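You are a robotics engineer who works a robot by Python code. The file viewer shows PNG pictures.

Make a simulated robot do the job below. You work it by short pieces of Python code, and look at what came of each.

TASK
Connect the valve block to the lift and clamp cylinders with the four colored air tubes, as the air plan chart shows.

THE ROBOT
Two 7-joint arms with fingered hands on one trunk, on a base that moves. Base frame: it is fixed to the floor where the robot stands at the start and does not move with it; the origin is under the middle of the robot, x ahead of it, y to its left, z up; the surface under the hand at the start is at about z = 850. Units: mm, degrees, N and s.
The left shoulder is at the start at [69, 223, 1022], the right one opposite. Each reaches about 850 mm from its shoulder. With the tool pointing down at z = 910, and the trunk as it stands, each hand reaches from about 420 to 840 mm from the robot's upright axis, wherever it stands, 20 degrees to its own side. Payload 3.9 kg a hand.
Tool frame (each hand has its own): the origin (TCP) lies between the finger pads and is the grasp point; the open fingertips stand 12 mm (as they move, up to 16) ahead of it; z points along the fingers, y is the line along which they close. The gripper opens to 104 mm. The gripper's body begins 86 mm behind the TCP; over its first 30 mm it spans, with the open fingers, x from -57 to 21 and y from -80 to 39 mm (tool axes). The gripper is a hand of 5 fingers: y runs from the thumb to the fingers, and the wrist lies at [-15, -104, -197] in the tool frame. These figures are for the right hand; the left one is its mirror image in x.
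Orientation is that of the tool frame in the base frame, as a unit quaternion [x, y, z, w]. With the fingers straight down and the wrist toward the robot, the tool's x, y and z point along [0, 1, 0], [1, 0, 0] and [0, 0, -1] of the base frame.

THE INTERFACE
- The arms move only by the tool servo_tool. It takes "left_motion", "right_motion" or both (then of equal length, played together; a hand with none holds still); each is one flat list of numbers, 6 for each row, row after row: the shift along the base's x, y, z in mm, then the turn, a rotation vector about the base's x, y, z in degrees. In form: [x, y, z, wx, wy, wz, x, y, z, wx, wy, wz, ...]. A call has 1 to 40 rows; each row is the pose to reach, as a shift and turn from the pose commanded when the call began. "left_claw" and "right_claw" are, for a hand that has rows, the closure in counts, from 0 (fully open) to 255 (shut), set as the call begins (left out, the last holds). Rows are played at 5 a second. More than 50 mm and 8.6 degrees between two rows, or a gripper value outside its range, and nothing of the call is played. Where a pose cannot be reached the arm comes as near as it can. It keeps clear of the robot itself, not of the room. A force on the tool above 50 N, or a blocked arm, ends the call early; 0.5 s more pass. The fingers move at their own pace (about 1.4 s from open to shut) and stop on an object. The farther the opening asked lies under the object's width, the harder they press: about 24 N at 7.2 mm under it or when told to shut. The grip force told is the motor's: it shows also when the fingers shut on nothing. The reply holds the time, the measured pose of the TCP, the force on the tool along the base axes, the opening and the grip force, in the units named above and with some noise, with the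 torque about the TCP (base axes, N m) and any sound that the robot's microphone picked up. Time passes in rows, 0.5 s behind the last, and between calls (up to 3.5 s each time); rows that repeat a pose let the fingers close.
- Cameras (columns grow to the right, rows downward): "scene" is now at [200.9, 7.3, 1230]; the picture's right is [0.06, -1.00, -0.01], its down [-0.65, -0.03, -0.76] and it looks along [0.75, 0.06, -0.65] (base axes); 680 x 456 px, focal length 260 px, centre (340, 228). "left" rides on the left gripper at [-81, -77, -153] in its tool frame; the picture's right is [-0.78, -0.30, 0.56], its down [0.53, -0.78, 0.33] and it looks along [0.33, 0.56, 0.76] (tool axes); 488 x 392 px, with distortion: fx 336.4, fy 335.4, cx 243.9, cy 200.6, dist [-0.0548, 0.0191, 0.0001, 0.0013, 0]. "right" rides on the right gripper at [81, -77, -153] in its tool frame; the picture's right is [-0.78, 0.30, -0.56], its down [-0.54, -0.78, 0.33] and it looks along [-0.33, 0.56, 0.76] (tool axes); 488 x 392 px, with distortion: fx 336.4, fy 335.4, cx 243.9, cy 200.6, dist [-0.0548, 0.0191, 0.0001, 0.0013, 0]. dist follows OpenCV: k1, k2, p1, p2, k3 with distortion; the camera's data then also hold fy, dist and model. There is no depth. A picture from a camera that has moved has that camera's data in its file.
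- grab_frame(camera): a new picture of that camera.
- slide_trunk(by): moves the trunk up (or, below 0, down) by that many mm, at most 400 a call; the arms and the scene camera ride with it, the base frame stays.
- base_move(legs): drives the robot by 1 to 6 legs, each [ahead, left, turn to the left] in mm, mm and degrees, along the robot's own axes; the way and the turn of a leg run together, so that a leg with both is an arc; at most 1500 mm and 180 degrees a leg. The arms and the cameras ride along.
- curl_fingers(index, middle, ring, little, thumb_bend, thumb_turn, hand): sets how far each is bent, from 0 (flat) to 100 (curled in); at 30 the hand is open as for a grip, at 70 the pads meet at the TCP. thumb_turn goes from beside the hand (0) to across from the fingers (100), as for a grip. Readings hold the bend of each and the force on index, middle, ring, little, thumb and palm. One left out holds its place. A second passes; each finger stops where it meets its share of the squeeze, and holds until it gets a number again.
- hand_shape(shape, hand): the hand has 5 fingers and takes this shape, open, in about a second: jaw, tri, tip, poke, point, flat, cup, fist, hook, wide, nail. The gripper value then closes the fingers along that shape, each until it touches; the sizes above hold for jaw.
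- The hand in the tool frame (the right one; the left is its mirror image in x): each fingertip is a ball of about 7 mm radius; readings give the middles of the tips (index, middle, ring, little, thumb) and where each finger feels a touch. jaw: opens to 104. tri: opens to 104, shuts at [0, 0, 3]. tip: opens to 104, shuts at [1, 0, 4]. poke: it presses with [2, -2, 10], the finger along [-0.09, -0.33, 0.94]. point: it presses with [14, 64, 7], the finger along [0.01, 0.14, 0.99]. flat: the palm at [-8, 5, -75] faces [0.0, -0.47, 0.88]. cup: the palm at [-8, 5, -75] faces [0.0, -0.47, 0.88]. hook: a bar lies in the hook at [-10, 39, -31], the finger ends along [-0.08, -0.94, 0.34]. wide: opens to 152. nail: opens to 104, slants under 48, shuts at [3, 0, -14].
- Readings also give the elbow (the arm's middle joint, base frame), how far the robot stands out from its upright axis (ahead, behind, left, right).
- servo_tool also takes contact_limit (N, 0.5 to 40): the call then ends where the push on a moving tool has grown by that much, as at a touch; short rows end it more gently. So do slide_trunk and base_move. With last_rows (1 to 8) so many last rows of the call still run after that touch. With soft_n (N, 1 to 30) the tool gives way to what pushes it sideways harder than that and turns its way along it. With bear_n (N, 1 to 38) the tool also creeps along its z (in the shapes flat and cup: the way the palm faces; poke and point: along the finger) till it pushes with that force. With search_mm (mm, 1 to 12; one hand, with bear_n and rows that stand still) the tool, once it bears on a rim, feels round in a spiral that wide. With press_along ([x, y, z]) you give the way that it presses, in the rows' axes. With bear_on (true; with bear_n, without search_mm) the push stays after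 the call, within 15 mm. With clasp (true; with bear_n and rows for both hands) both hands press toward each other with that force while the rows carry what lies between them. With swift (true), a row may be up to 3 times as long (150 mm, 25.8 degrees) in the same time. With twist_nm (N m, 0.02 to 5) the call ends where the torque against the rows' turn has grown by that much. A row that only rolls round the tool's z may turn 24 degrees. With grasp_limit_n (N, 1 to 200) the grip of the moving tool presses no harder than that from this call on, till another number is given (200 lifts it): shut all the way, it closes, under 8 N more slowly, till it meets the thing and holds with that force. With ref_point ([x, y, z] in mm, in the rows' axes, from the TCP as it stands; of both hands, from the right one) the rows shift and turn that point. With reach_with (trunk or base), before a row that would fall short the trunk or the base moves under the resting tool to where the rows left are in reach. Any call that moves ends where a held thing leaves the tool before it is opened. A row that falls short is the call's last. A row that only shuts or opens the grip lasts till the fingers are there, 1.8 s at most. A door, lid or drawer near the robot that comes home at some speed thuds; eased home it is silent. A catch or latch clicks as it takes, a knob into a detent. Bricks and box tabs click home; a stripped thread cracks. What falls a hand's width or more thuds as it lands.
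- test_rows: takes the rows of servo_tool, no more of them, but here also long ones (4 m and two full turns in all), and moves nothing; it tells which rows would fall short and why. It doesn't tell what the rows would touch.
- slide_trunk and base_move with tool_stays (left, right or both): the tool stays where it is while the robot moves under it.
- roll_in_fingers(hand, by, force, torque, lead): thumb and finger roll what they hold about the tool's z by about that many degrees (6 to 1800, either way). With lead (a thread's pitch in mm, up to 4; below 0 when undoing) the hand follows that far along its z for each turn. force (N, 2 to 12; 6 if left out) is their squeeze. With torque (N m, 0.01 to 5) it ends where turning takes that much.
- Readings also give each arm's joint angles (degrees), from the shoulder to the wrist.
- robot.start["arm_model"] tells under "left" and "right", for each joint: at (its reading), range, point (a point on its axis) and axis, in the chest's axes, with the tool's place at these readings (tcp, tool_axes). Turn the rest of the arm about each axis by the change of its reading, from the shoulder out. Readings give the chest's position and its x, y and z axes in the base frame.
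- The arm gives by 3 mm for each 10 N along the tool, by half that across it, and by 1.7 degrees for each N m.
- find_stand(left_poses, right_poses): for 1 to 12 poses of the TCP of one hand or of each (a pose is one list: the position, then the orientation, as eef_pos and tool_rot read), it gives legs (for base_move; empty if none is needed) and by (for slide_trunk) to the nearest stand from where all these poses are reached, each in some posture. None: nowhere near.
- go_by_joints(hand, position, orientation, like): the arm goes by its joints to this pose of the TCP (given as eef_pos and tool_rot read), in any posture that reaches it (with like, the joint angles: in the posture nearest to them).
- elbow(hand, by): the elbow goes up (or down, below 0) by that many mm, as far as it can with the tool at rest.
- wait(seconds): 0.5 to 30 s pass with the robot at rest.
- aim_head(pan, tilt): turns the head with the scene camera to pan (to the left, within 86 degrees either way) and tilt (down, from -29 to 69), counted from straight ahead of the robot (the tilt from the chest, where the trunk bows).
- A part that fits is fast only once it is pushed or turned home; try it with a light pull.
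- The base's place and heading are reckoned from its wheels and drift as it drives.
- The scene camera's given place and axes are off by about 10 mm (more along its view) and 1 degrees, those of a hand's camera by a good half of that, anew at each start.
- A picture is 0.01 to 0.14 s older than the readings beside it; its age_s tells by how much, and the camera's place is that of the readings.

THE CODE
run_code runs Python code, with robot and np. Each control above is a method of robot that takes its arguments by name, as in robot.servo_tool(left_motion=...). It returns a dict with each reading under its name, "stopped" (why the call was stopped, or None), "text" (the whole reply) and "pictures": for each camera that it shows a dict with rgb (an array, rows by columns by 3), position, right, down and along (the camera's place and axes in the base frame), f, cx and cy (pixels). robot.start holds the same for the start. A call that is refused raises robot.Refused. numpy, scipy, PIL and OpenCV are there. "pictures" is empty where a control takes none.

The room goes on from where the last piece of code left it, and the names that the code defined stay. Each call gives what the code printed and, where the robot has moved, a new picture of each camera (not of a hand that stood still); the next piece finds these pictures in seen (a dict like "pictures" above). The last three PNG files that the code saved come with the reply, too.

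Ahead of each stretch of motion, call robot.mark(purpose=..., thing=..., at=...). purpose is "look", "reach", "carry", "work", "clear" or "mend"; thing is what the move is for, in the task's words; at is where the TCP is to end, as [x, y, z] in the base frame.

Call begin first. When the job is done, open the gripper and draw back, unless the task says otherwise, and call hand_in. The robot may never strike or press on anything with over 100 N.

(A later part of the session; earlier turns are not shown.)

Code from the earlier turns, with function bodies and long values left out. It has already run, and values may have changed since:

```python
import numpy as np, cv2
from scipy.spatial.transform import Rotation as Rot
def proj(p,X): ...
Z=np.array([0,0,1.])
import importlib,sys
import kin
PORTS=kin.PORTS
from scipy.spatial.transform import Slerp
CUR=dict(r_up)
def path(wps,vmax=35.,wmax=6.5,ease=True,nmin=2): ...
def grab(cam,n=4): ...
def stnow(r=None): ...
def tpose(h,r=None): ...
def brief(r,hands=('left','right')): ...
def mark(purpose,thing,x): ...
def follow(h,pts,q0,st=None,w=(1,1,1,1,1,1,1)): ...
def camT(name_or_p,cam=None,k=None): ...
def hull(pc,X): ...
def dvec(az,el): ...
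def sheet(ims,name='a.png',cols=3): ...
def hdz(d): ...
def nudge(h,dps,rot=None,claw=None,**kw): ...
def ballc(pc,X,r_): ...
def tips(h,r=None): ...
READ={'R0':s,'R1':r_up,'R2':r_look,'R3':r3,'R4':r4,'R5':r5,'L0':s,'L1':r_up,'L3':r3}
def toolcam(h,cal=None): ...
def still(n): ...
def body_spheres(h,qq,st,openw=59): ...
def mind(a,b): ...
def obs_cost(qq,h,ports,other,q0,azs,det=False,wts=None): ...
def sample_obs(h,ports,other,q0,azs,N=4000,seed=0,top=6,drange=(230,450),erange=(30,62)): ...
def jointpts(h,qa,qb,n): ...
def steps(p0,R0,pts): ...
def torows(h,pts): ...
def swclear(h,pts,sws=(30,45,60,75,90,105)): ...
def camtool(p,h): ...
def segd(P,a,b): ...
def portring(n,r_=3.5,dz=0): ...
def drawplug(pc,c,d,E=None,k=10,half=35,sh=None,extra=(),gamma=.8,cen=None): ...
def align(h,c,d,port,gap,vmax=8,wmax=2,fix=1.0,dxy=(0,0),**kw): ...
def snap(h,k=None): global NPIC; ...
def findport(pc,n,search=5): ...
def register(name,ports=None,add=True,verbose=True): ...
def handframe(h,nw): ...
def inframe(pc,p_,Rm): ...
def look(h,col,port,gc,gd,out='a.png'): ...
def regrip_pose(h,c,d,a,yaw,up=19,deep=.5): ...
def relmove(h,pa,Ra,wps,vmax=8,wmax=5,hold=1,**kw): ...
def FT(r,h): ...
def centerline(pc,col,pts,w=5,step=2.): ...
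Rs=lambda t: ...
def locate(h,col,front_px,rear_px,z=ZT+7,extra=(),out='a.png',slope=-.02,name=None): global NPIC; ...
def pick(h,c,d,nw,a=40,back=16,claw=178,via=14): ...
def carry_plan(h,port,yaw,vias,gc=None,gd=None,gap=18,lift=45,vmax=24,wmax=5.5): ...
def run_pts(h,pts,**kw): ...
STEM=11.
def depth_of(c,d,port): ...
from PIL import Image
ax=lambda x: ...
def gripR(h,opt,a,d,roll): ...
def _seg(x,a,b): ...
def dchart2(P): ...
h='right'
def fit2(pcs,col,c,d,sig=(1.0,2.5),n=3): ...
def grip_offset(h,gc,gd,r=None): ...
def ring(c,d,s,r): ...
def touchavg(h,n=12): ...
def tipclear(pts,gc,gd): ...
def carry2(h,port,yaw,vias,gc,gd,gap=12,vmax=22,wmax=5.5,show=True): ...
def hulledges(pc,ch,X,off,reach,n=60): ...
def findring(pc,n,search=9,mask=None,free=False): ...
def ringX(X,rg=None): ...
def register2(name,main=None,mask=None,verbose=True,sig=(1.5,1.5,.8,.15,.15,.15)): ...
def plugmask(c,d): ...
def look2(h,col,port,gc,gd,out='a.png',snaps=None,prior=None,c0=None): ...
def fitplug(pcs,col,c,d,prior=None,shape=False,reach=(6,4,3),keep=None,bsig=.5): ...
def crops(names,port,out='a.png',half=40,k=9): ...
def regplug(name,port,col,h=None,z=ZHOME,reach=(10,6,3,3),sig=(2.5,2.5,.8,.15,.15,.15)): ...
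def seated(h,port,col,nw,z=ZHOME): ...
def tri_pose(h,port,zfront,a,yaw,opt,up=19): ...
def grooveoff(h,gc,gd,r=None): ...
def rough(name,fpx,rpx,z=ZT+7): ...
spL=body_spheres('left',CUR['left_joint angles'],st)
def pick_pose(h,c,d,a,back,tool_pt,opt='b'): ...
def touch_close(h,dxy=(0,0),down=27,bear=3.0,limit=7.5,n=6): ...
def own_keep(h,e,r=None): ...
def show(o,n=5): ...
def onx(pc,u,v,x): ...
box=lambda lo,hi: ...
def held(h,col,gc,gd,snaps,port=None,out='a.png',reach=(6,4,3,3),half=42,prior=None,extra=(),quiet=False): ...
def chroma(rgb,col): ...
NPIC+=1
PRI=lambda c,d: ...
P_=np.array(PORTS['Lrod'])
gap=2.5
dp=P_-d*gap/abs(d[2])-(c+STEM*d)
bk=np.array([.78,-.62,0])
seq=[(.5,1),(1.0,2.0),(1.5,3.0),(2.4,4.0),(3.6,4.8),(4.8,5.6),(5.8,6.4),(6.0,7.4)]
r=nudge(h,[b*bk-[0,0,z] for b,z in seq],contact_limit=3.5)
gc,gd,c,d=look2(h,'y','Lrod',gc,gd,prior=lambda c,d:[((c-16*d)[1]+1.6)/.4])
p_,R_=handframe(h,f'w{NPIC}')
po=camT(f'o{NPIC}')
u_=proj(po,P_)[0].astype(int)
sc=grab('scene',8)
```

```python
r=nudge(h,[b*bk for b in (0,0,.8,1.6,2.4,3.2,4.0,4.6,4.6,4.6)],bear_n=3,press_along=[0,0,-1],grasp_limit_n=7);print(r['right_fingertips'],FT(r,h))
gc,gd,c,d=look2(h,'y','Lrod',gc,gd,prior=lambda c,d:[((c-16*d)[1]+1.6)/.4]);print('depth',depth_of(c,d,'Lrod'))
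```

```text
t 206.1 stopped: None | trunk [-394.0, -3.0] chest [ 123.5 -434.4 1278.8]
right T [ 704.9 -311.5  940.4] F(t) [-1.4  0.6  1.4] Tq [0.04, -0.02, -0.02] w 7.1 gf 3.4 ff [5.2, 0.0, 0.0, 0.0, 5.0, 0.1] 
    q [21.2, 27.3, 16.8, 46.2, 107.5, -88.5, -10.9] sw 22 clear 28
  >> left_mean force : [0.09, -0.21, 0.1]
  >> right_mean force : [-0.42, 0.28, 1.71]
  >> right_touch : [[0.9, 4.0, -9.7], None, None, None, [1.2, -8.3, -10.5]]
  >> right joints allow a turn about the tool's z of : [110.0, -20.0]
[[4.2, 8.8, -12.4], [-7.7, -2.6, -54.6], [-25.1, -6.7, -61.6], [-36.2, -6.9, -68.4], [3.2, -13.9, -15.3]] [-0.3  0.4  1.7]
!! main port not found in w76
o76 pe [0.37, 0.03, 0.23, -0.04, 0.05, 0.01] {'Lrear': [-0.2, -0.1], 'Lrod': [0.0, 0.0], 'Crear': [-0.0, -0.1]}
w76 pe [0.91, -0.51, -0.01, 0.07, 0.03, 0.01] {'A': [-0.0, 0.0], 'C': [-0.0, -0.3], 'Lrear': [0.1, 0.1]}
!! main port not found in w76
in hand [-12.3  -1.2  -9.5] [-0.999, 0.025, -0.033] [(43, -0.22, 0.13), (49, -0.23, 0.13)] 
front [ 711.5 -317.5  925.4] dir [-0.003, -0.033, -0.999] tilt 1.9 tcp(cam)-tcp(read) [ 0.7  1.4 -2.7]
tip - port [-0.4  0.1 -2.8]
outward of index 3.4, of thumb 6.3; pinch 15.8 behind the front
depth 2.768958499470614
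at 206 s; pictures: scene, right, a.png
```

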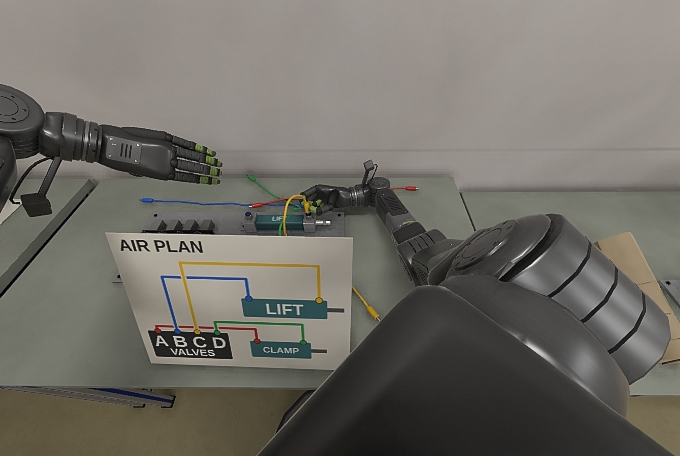

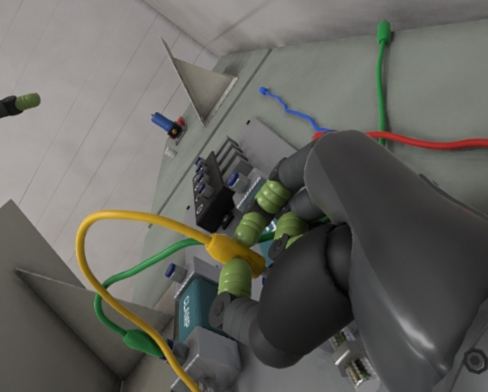

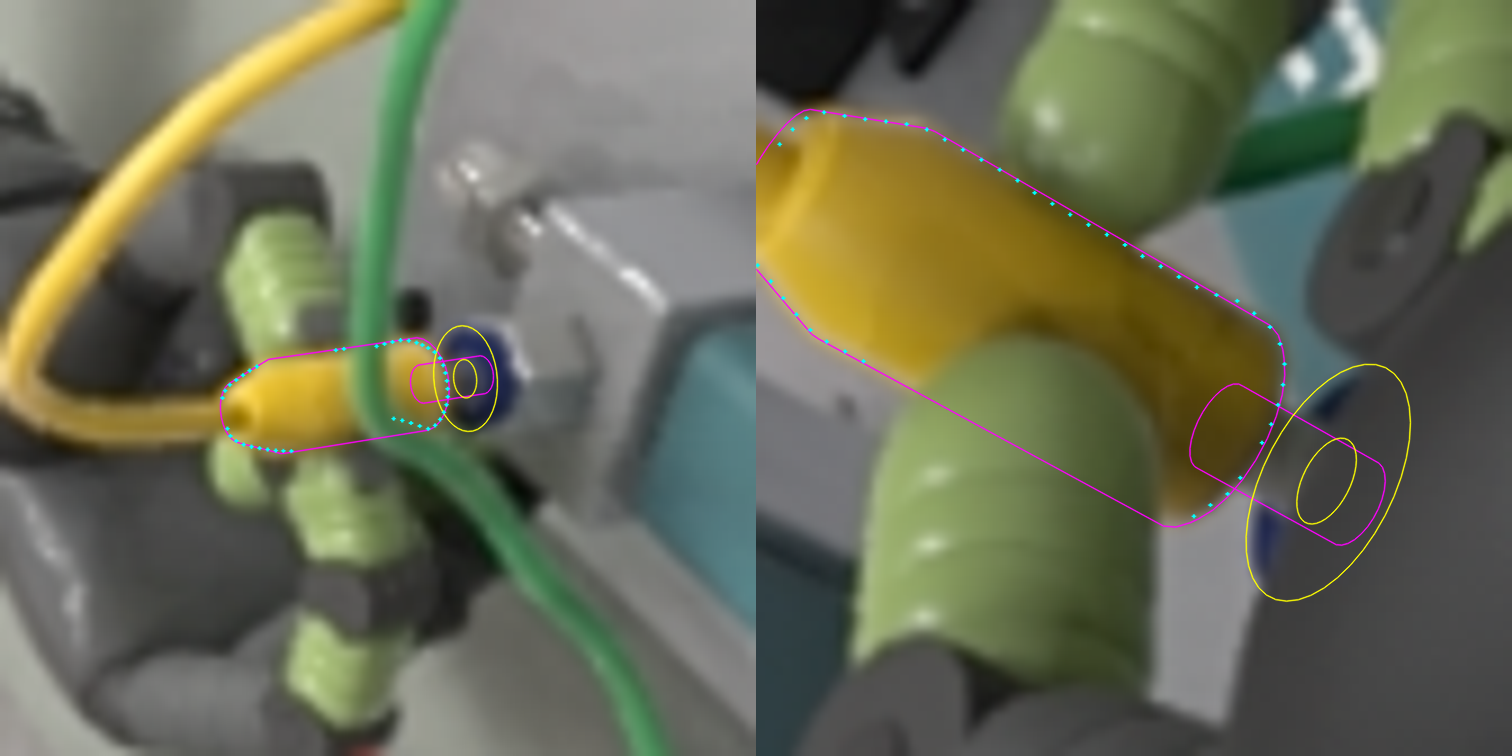

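```python
r=nudge(h,[b*bk for b in (.2,.4,.5,.5,.5,.5,.5,.5)],bear_n=7,press_along=[0,0,-1],grasp_limit_n=16);print(r['right_fingertips'],FT(r,h))
gc,gd,c,d=look2(h,'y','Lrod',gc,gd,prior=lambda c,d:[((c-16*d)[1]+1.6)/.4]);print('depth',depth_of(c,d,'Lrod'))
```

```text
t 207.9 stopped: None | trunk [-394.0, -3.0] chest [ 125.2 -433.9 1280.5]
right T [ 705.3 -312.1  933.4] F(t) [0.1 1.4 5.2] Tq [0.02, -0.05, -0.04] w 5.3 gf 16.3 ff [15.6, 0.1, 0.1, 0.0, 14.0, 0.0] 
    q [22.0, 27.3, 16.6, 43.9, 107.4, -88.9, -12.5] sw 22 clear 23
  >> left_mean force : [-0.17, 0.07, 0.39]
  >> right_mean force : [-0.42, 1.18, 4.56]
  >> right_touch : [[0.3, 3.9, -8.0], None, None, None, [0.7, -8.8, -8.8]]
  >> right joints allow a turn about the tool's z of : [100.0, -20.0]
[[3.4, 9.5, -12.9], [-8.4, -2.2, -59.5], [-25.0, -4.4, -64.8], [-37.0, -6.0, -70.3], [3.1, -14.3, -14.7]] [0.1 1.2 4.6]
!! main port not found in o77
!! main port not found in w77
o77 pe [0.27, 0.16, -0.03, 0.0, 0.01, 0.02] {'Lrear': [-0.1, -0.0], 'Crear': [0.1, 0.0]}
!! main port not found in o77
w77 pe [-0.5, -0.58, -0.01, 0.06, -0.02, 0.02] {'A': [0.2, -0.1], 'B': [-0.1, 0.2], 'C': [-0.0, -0.2], 'D': [-0.1, -0.1], 'Lrear': [-0.0, 0.1]}
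!! main port not found in w77
in hand [-11.2  -1.3  -8.7] [-1.0, 0.017, 0.0] [(49, -0.27, 0.14), (50, -0.16, 0.12)] 
front [ 711.9 -318.1  921.8] dir [-0.032, -0.014, -0.999] tilt 2.0 tcp(cam)-tcp(read) [ 1.4  0.9 -0.4]
tip - port [-0.3 -0.3 -6.3]
outward of index 4.2, of thumb 6.0; pinch 14.5 behind the front
depth 6.348263808150591
at 208 s; pictures: scene, right, a.png
```

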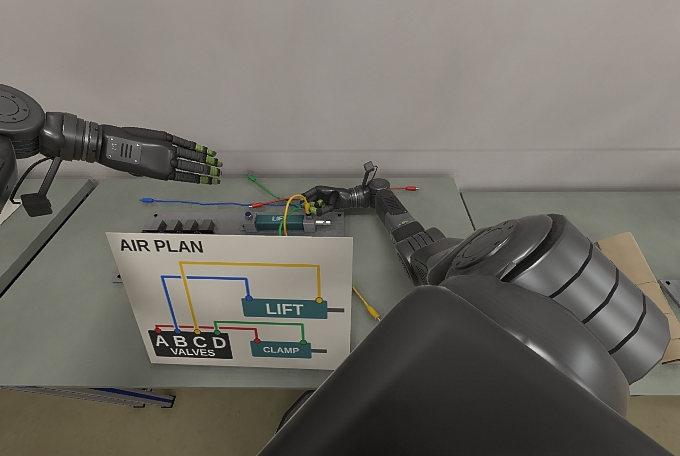

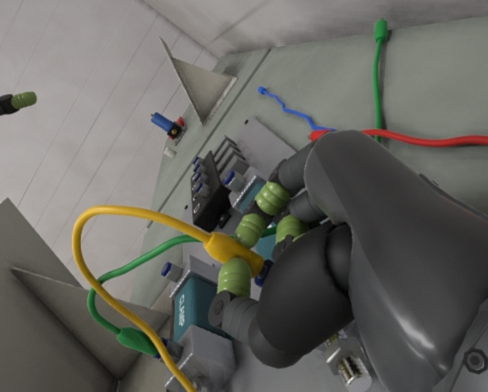

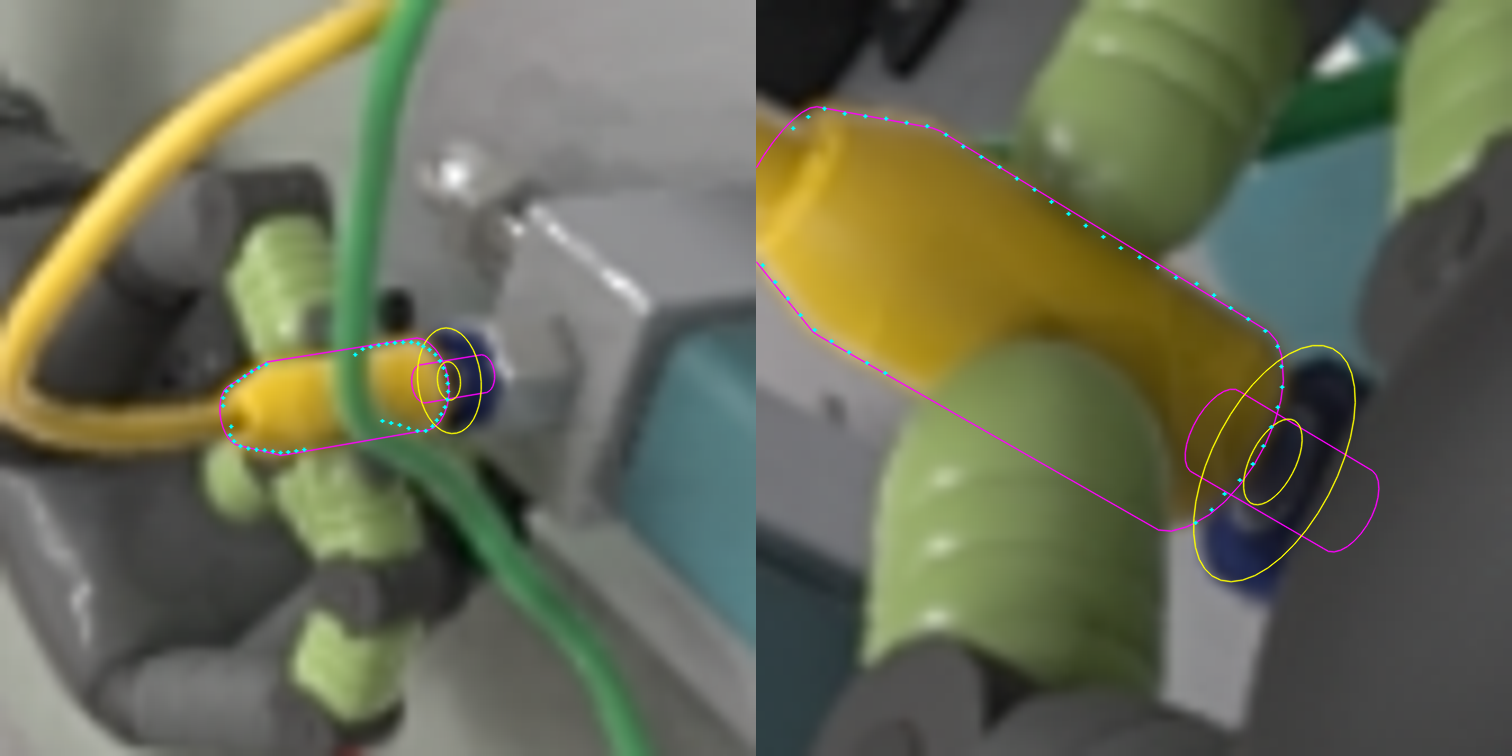

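```python
def regrip_path(h,port,zf,opt,a1,yaw1,p_,R_,lift=12,n=5):
    """swing from the present pose to the steep grip, keeping the plug between the open fingers"""
    X=np.array(PORTS[port])+[0,0,zf+19];g0=(X-p_)@R_;pi,Ri=tri_pose(h,port,zf,a1,yaw1,opt);pi=pi+[0,0,lift];g1=(X-pi)@Ri;sl=Slerp([0,1],Rot.from_matrix([R_,Ri]));w=[]
    for t in np.linspace(0,1,n+1)[1:]:
        Rm=sl(t).as_matrix();w.append((X-Rm@(g0*(1-t)+g1*t),Rm))
    return w
zf=c[2]-PORTS['Lrod'][2];p_,R_=handframe(h,f'w{NPIC}')
for yaw in (125,140):
    w=[(p_+[1,-1,6],R_)]+regrip_path(h,'Lrod',zf,'b',80,yaw,p_+[1,-1,6],R_);pts=path([(p_,R_)]+w,10,7);f=follow(h,pts,CUR[h+'_joint angles']);print(yaw,len(pts),f[-1],f[:,8:].min(0),f[:,5].min())
    print([round(mind(body_spheres(h,q_,stnow(),25),spL)) for q_ in f[::3,:7]])
```

```text
125 15 [ 11.4  41.   -3.8 110.   36.1 -76.4  30.3  44.   80.3  99.4  60.7] [25.1 91.   4.9] -89.00067240710143
[227, 231, 233, 182, 129]
140 15 [ 12.6  42.7  -2.4 105.1  49.1 -73.7  11.9  45.  101.9 102.9  60.9] [25.1 88.1  4.8] -89.00156713983174
[227, 229, 230, 195, 150]
at 208 s; pictures: none, as the robot has not moved
```

```python
mark('reach','yellow plug, three-finger grip for pressing',np.array(PORTS['Lrod'])+[0,0,28])
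w=[(p_+[1,-1,10],R_)]+regrip_path(h,'Lrod',zf,'b',80,140,p_+[1,-1,10],R_);pts=[(p_,R_)]+path([(p_,R_)]+w,10,7)
r=nudge(h,[p-p_ for p,Rm in pts],[np.degrees(Rot.from_matrix(Rm@R_.T).as_rotvec()) for p,Rm in pts],claw=160)
r=robot.hand_shape(shape='tri',hand=h);brief(r,[h])
no,nw=snap(h);register2(no)
gc,gd,im=seated(h,'Lrod','y',nw,z=zf);grooveoff(h,gc,gd)
sheet([drawplug(camT(no),np.array(PORTS['Lrod'])+[0,0,zf],-Z,None,k=7,half=54),im],'a.png')
```

```text
t 213.8 stopped: None | trunk [-394.0, -2.0] chest [ 124.1 -434.9 1279.3]
right T [ 711.2 -318.1  956.4] F(t) [-0.7 -0.7  0.2] Tq [-0.03, 0.0, -0.01] w 38.2 gf 0.1 ff [0.0, 0.1, 0.0, 0.1, 0.0, 0.0] 
    q [12.6, 44.2, -3.6, 105.6, 49.5, -72.5, 13.4] sw 47 clear 102
  >> right joints allow a turn about the tool's z of : [70.0, -180.0]
t 214.7 stopped: None | trunk [-394.0, -2.0] chest [ 124.2 -434.9 1279.3]
right T [ 709.8 -319.1  955.3] F(t) [ 0.3 -0.7  0.1] Tq [0.03, 0.02, -0.01] w 93.5 gf 0.0 ff [0.0, 0.0, 0.0, 0.0, 0.0, 0.0] 
    q [12.5, 44.1, -3.6, 105.6, 49.6, -72.5, 13.4] sw 47 clear 102
o78 pe [1.05, -0.09, -0.41, -0.01, 0.1, 0.0] {'Lrear': [-0.0, 0.3], 'Crear': [0.1, -0.2]}
w78 pe [-1.28, 1.39, 1.25, 0.45, 0.1, 0.03, -0.21] 66 0.18
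in hand [-7.   0.4 31.1] [-0.176, -0.008, 0.984] pinch pt [-4.   0.5 14.3]
outward of index -9.9, of thumb -2.9; pinch 29.4 behind the front
axis - groove [ -1.8 -54.2  -0.8] axis - thumb [-2.9 58.2 -0. ] s 28.6 axis at [-2.   0.6  2.9]
at 215 s; pictures: scene, right, left, a.png
```

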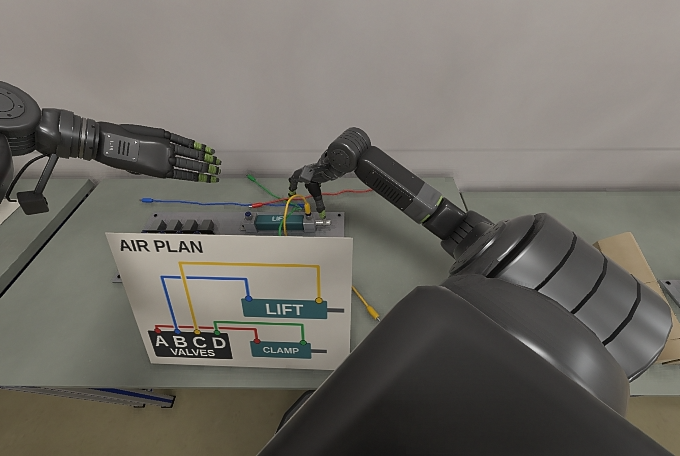

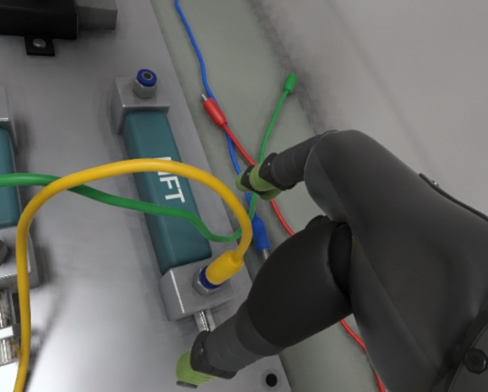

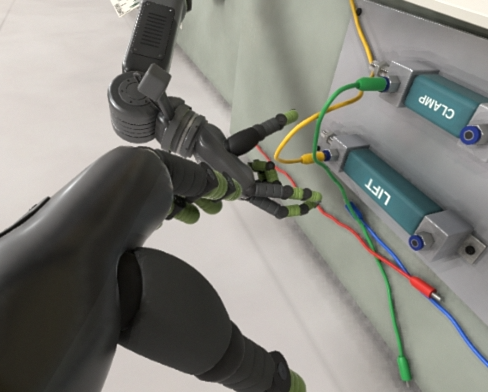

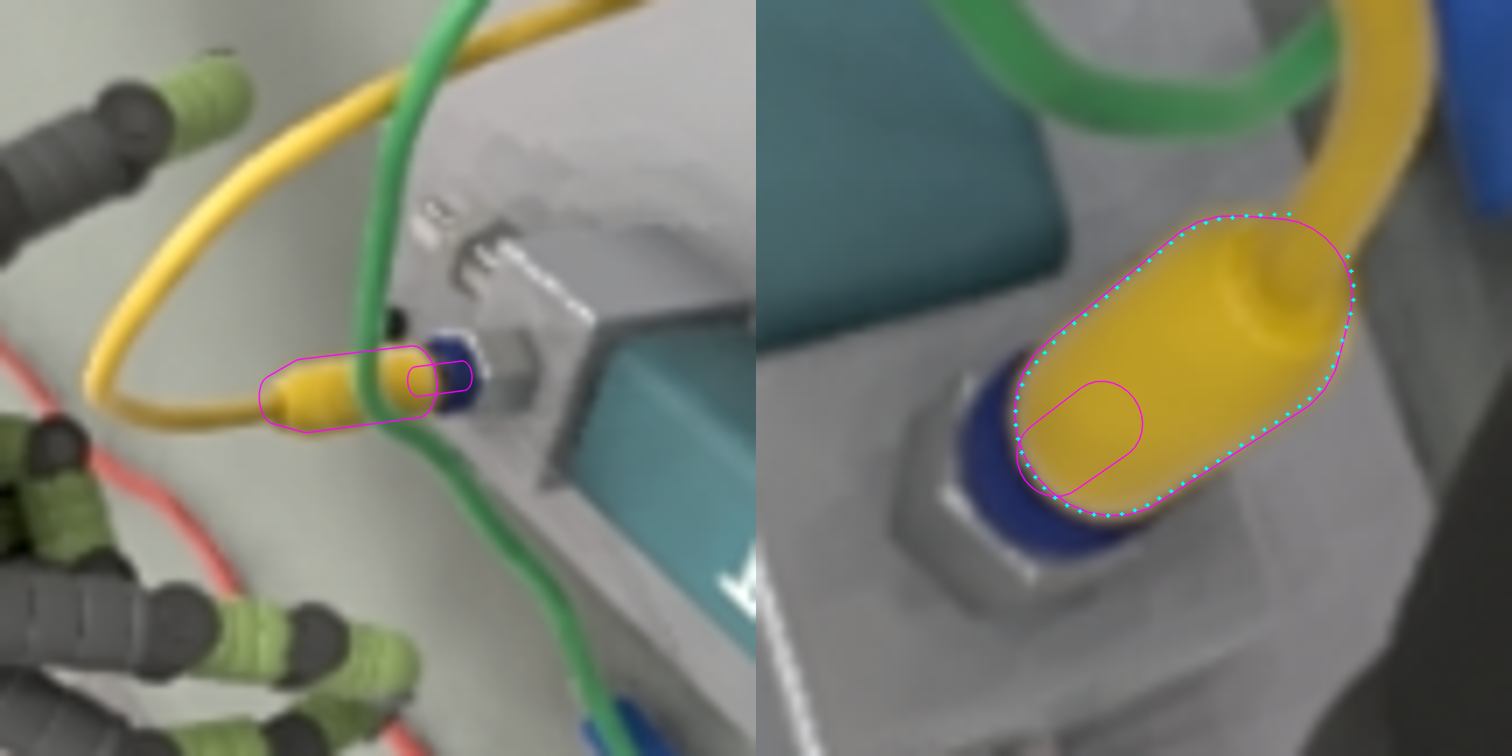

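```python
def tri_close(h,gc,gd,nw,s=21.5,limit=20,x=.5):
    p_,R_=handframe(h,nw);dp=R_@((gc-s*gd)-np.array([x*-kin.SG[h],1.0,4.0]));print('shift',dp)
    r=nudge(h,[dp*.4,dp*.8,dp,dp],claw=188)
    r=nudge(h,still(5),claw=255,grasp_limit_n=limit);print(r[h+'_fingertips'],FT(r,h));return r
r=tri_close(h,gc,gd,nw)
F=FT(r,h);ff=r[h+'_finger forces']
if np.hypot(F[0],F[1])<5 and min(ff[0],ff[1])>2:
    mark('work','yellow tube plug into lift rod-end port',tpose(h)[0]-[0,0,5])
    r=nudge(h,still(11),bear_n=21,press_along=[0,0,-1]);print(r[h+'_fingertips'],FT(r,h))
no,nw=snap(h);register2(no);crops([no,nw],'Lrod')
```

```text
shift [ 1.8 -2.  -6.5]
t 216.4 stopped: None | trunk [-394.0, -2.0] chest [ 124.1 -434.9 1279.3]
right T [ 711.  -322.3  949.2] F(t) [0.8 0.1 0.9] Tq [-0.01, -0.02, 0.0] w 35.4 gf 4.0 ff [0.1, 0.0, 0.0, 0.0, 0.1, 0.0] 
    q [11.4, 44.2, -3.2, 105.1, 49.7, -71.4, 12.7] sw 47 clear 104
  >> right joints allow a turn about the tool's z of : [150.0, -180.0]
t 218.9 stopped: None | trunk [-394.0, -2.0] chest [ 124.7 -434.7 1279.3]
right T [ 711.5 -322.1  949. ] F(t) [ 3.  -0.5 -0.6] Tq [0.03, -0.12, 0.0] w 8.0 gf 14.8 ff [9.0, 11.8, 0.0, 0.0, 10.4, 0.0] 
    q [11.4, 44.2, -3.2, 105.2, 49.6, -71.3, 12.7] sw 47 clear 104
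  >> left_mean force : [0.1, 0.0, -0.05]
  >> right_mean force : [0.73, 0.53, -0.14]
  >> right_touch : [[6.0, 7.4, 3.2], [-5.1, 5.5, 9.1], None, None, [2.3, -4.8, 1.6]]
  >> right joints allow a turn about the tool's z of : [150.0, -180.0]
[[9.4, 11.3, 4.9], [-8.6, 7.8, 2.3], [-24.9, -7.3, -63.7], [-37.1, -5.8, -68.5], [0.9, -9.9, 2.5]] [ 0.9  0.2 -0.1]
t 221.2 stopped: None | trunk [-394.0, -2.0] chest [ 121.1 -436.3 1278.9]
right T [ 712.3 -321.3  943. ] F(t) [-3.9 -4.5 20. ] Tq [0.04, 0.1, 0.04] w 6.4 gf 19.8 ff [12.8, 8.6, 0.1, 0.1, 20.4, 0.1] 
    q [10.7, 43.7, -3.3, 104.0, 49.5, -69.3, 11.6] sw 47 clear 104
  >> left_mean force : [-0.06, 0.01, 0.11]
  >> right_mean force : [-0.76, -3.43, 15.51]
  >> right_touch : [[6.7, 10.3, 2.6], [-3.2, 2.0, -0.1], None, None, [1.2, -2.4, 1.1]]
  >> right joints allow a turn about the tool's z of : [80.0, -170.0]
[[10.0, 12.8, 4.4], [-9.2, -1.0, -1.0], [-25.0, -3.5, -66.2], [-37.2, -5.6, -70.1], [1.4, -6.7, 1.1]] [-2.1 -2.8 15.5]
o79 pe [0.36, -0.91, -0.21, 0.02, 0.05, -0.03] {'Lrear': [0.0, 0.1], 'Crear': [0.0, -0.2]}
at 221 s; pictures: scene, right, a.png
```

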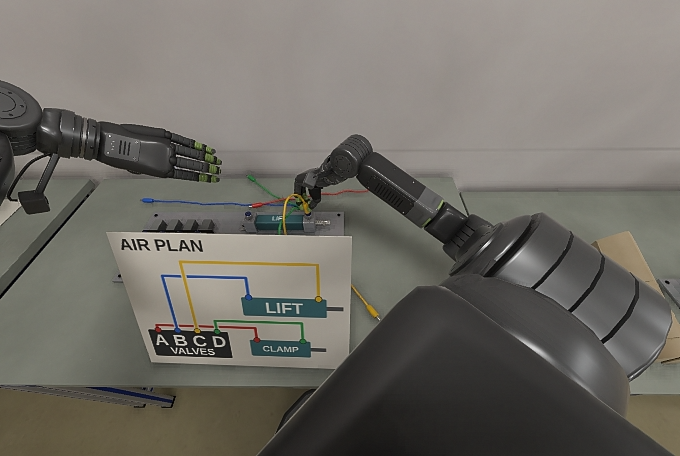

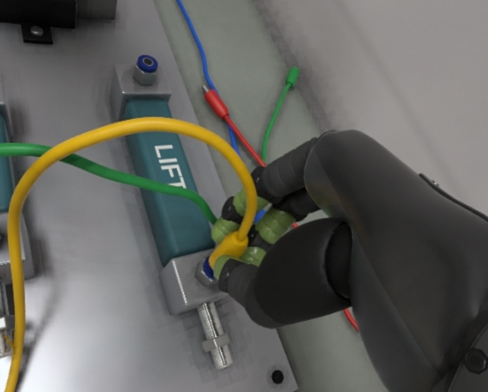

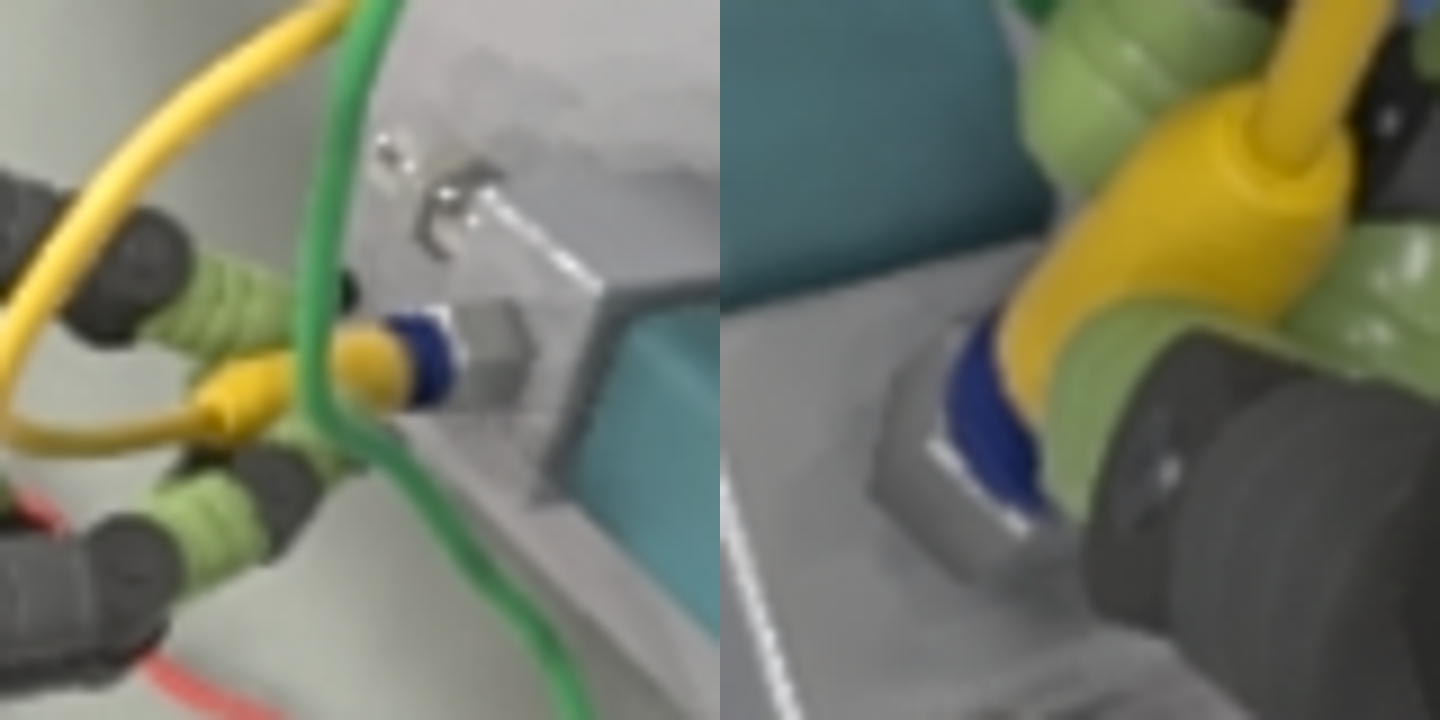

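```python
mark('mend','yellow plug, grip anew for the press',np.array(PORTS['Lrod'])+[0,0,30])
r=nudge(h,[[0,0,5],[0,0,10],[0,0,13],[0,0,13]],claw=170)
r=robot.hand_shape(shape='tip',hand=h);brief(r,[h])
no,nw=snap(h);register2(no)
P_=np.array(PORTS['Lrod'])
g1,g2,sh,E_,inf=fitplug([camT(no)],'y',P_+[0,0,3.5],-Z,prior=lambda c,d:[(c[0]-P_[0])/.2,(c[1]-P_[1])/.2,d[0]/.03,d[1]/.03]);print(g1,g2.round(2),inf);zf=g1[2]-P_[2]
gc,gd,im=seated(h,'Lrod','y',nw,z=zf)
sheet([drawplug(camT(no),g1,g2,E_[0],k=9,half=42),im],'a.png')
```

```text
t 222.5 stopped: None | trunk [-394.0, -2.0] chest [ 124.4 -435.1 1278.3]
right T [ 712.3 -322.   942.6] F(t) [-0.4  0.6  0.3] Tq [-0.01, 0.02, -0.01] w 34.3 gf 0.1 ff [0.0, 0.1, 0.0, 0.0, 0.0, 0.1] 
    q [11.0, 44.0, -3.5, 104.6, 49.5, -70.6, 12.3] sw 48 clear 104
  >> right joints allow a turn about the tool's z of : [80.0, -180.0]
t 223.4 stopped: None | trunk [-394.0, -2.0] chest [ 124.3 -435.3 1278.3]
right T [ 712.4 -322.5  942.6] F(t) [-0.8 -0.2 -1.5] Tq [0.0, 0.03, 0.02] w 90.0 gf 0.1 ff [0.0, 0.0, 0.0, 0.0, 0.1, 0.1] 
    q [11.0, 44.0, -3.4, 104.6, 49.5, -70.5, 12.3] sw 47 clear 105
o80 pe [0.62, -0.79, -0.12, 0.06, 0.04, -0.0] {'Lrear': [-0.1, -0.1], 'Crear': [0.1, -0.0]}
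[ 712.  -318.   920.4] [-0. -0. -1.] [(60, -0.42, 0.2)]
w80 pe [1.57, 9.76, 0.18, 2.64, -0.12, 1.63, -0.32] 66 0.17
in hand [-0.7  2.7 20.2] [-0.204, -0.044, 0.978] pinch pt [2.8 3.5 3.6]
outward of index 2.3, of thumb 3.2; pinch 18.0 behind the front
at 224 s; pictures: scene, right, a.png
```

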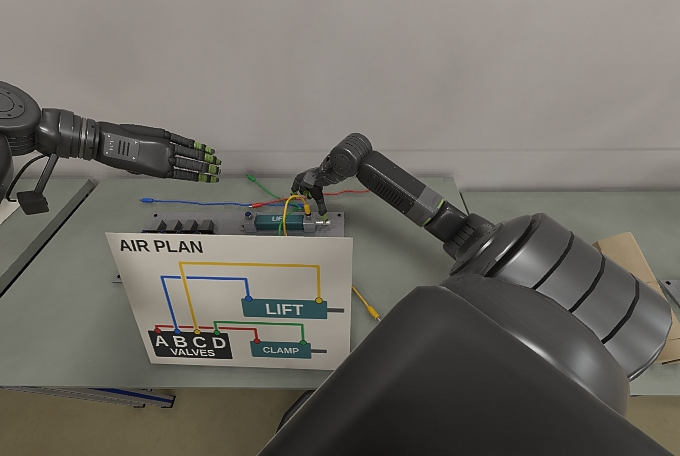

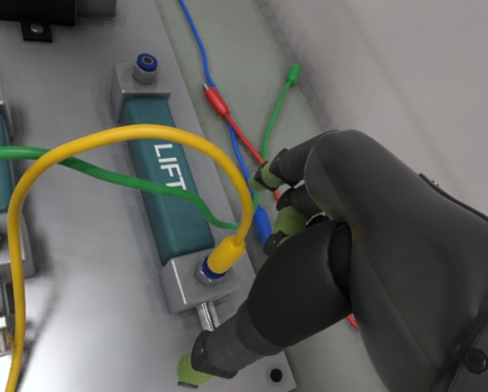

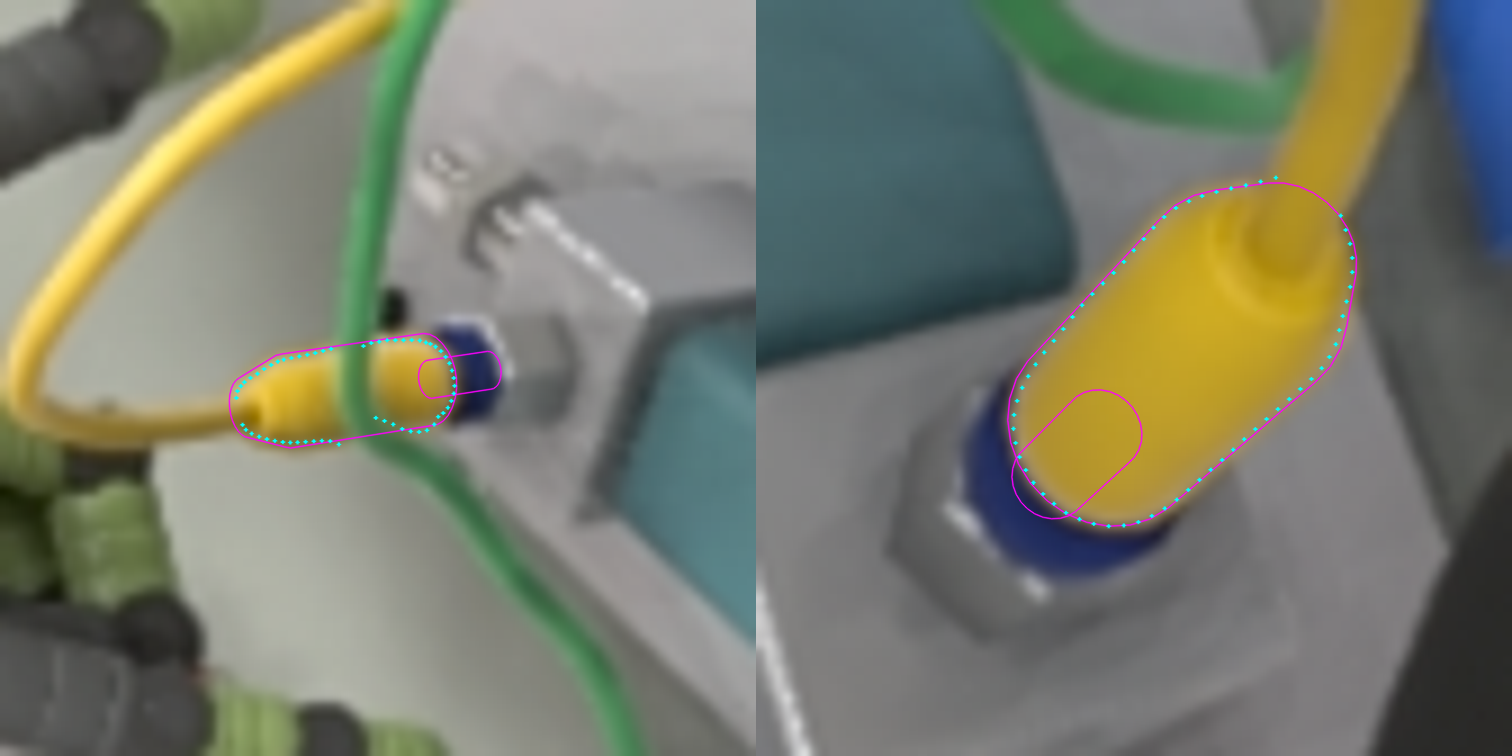

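```python
def standing(h,port,col,snaps=None,zf=4,out='a.png',s=22,tool=(.5,-1.0,3.7)):
    """plug standing in its port: register both cameras on the ports, fit the plug, give the shift that centres the pinch"""
    no,nw=snaps or snap(h);P_=np.array(PORTS[port]);c,d=P_+[0,0,zf],-Z.astype(float)
    for it in range(2):
        for n in (no,nw):
            with contextlib.redirect_stdout(io.StringIO() if it==0 else sys.stdout): register2(n,port if zf>2 else None,plugmask(c,d))
        p_,R_=handframe(h,nw)
        def pr(gc,gd):
            cc,dd=p_+R_@gc,R_@gd;x=cc+dd*((P_[2]-3-cc[2])/dd[2]);return list((x-P_)[:2]/.35)+list(dd[:2]/.15)
        gc,gd,c,d=held(h,col,(c-p_)@R_,d@R_,[(no,nw)],port,out=out,prior=pr,quiet=it==0,reach=(8,5,3,3) if it==0 else (4,3))
    dt=(gc-s*gd)-np.array(tool)*[-kin.SG[h],1,1];print('depth %.1f'%depth_of(c,d,port),'shift in tool',dt,'table',R_@dt);grip_offset(h,gc,gd,READ[nw])
    return gc,gd,c,d,R_@dt
import io,contextlib,sys
gc,gd,c,d,dp=standing(h,'Lrod','y',(no,nw),zf=3.3,s=23)
```

```text
o80 pe [0.62, -0.79, -0.12, 0.06, 0.04, -0.0] {'Lrear': [-0.1, -0.1], 'Crear': [0.1, -0.0]}
!! main port not found in o80
w80 pe [0.1, -1.62, 1.71, -0.02, 0.04, -0.02] {'Lrear': [0.1, 0.4], 'Lrod': [-0.0, -0.0]}
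in hand [-0.5  2.1 19.2] [-0.227, -0.038, 0.973] [(60, -0.27, 0.25), (66, -0.4, 0.06)] 
front [ 711.8 -317.4  921.9] dir [0.018, -0.065, -0.998] tilt 3.8 tcp(cam)-tcp(read) [ 0.3  1.6 -1.7]
tip - port [ 0.1 -0.1 -6.2]
depth 6.2 shift in tool [ 4.2  4.  -6.8] table [0.3 4.9 7.5]
outward of index 2.6, of thumb 3.5; pinch 17.0 behind the front
at 224 s; pictures: a.png
```

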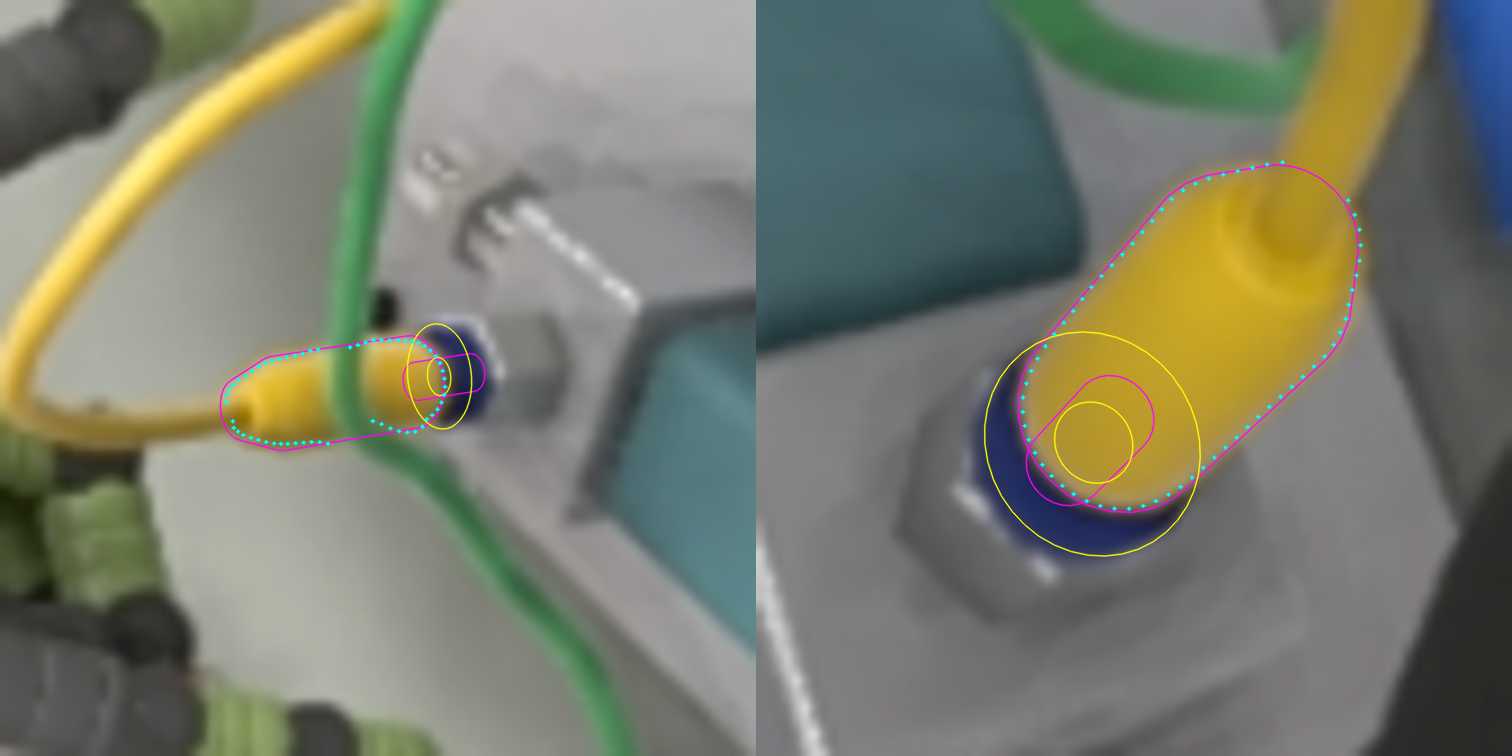

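```python
dp=np.array([0.3,4.4,7.5])
r=nudge(h,[dp*.3,dp*.7,dp,dp,dp],claw=198);print(r['right_fingertips'][0],r['right_fingertips'][4])
gc,gd,c,d,dp=standing(h,'Lrod','y',zf=4.5,s=23)
```

```text
t 225.0 stopped: None | trunk [-394.0, -2.0] chest [ 124.4 -435.2 1278.3]
right T [ 713.4 -317.   951.1] F(t) [ 0.3 -0.1  0. ] Tq [0.0, 0.02, 0.0] w 25.3 gf 0.0 ff [0.0, 0.0, 0.0, 0.0, 0.0, 0.0] 
    q [12.6, 44.0, -4.0, 104.6, 49.4, -71.7, 12.9] sw 47 clear 104
  >> left_mean force : [-0.24, -0.05, -0.08]
  >> right_mean force : [0.06, 0.36, 0.13]
  >> right joints allow a turn about the tool's z of : [150.0, -180.0]
[0.4, 19.1, 3.8] [-0.4, -22.5, 3.0]
o81 pe [0.63, -0.76, -0.12, 0.06, 0.03, -0.0] {'Lrear': [-0.1, -0.1], 'Crear': [0.1, 0.0]}
!! main port not found in o81
w81 pe [0.1, -0.24, 0.55, -0.02, 0.0, -0.08] {'Lrear': [-0.1, 0.3], 'Lrod': [0.0, -0.0]}
in hand [-4.2 -2.1 27.1] [-0.226, -0.037, 0.973] [(60, -0.34, 0.25), (49, -0.33, 0.08)] 
front [ 712.  -317.6  921.4] dir [0.018, -0.062, -0.998] tilt 3.7 tcp(cam)-tcp(read) [ 0.4  0.6 -2.2]
tip - port [ 0.2 -0.3 -6.7]
depth 6.7 shift in tool [ 0.5 -0.3  1. ] table [-0.7  0.2 -0.9]
outward of index 0.9, of thumb 1.9; pinch 24.0 behind the front
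at 225 s; pictures: scene, right, a.png
```

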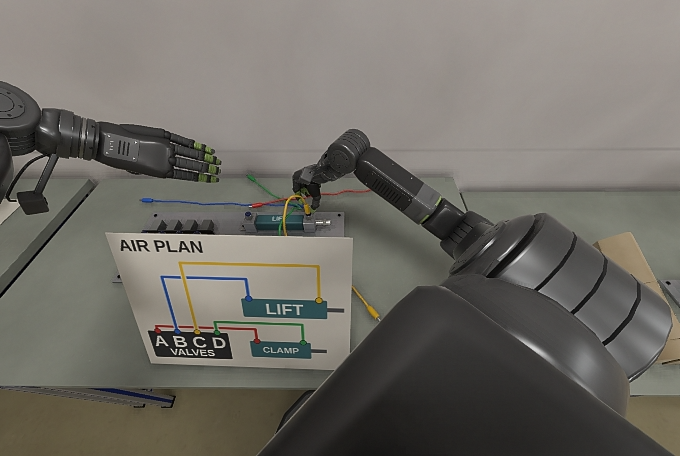

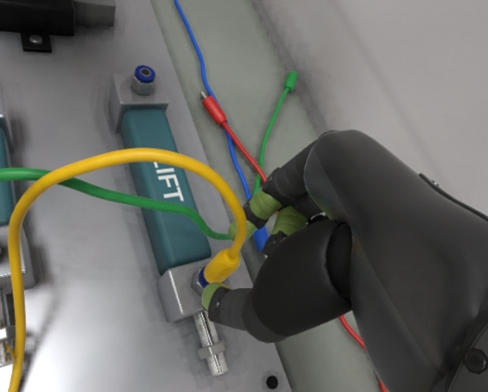

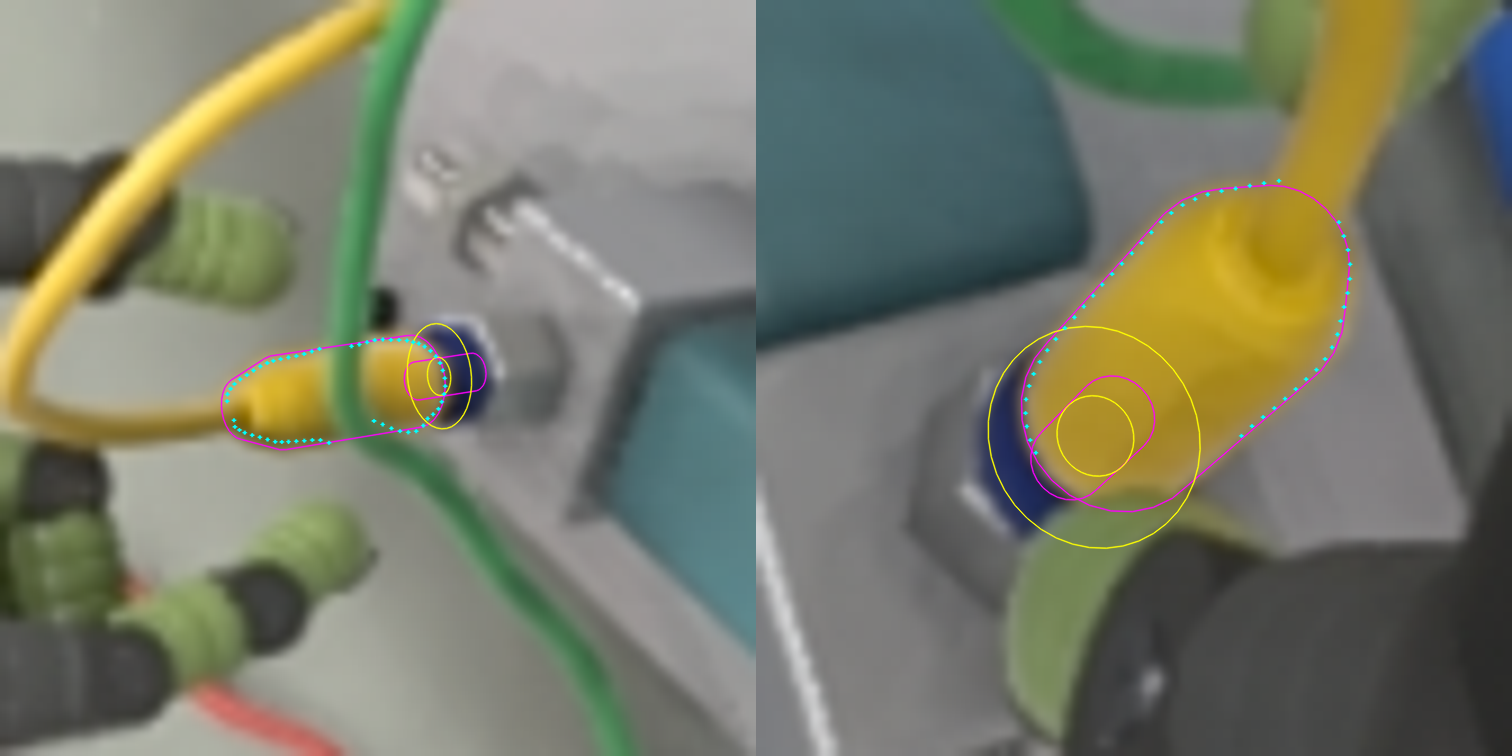

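```python
mark('work','yellow tube plug into lift rod-end port',tpose(h)[0]-[0,0,7])
zs=np.r_[0,0,0,np.arange(1,7)*2.0,12,12]
r=nudge(h,[[0,-.08*z,-z] for z in zs],claw=255,grasp_limit_n=200)
print(r['right_fingertips'][0],r['right_fingertips'][4],FT(r,h))
no,nw=snap(h);register2(no);crops([no,nw],'Lrod')
```

```text
t 228.1 stopped: None | trunk [-394.0, -2.0] chest [ 122.  -436.  1279.2]
right T [ 714.5 -318.7  948.8] F(t) [-0.3 -0.5 14.9] Tq [-0.01, 0.02, 0.03] w 6.5 gf 24.1 ff [23.8, 0.0, 0.1, 0.1, 25.6, 0.1] 
    q [12.1, 43.8, -3.8, 104.0, 49.4, -70.4, 12.2] sw 47 clear 103
  >> left_mean force : [0.01, -0.03, -0.13]
  >> right_mean force : [0.04, -0.65, 14.61]
  >> right_touch : [[1.3, 4.9, 4.1], None, None, None, [3.2, -8.1, 3.1]]
  >> right joints allow a turn about the tool's z of : [80.0, -170.0]
[1.0, 9.2, 4.2] [2.4, -12.6, 2.7] [-0.2 -0.6 14.6]
o82 pe [0.55, -0.05, -0.12, 0.01, 0.04, 0.01] {'Lrear': [-0.0, 0.0], 'Crear': [0.1, -0.0]}
at 228 s; pictures: scene, right, a.png
```

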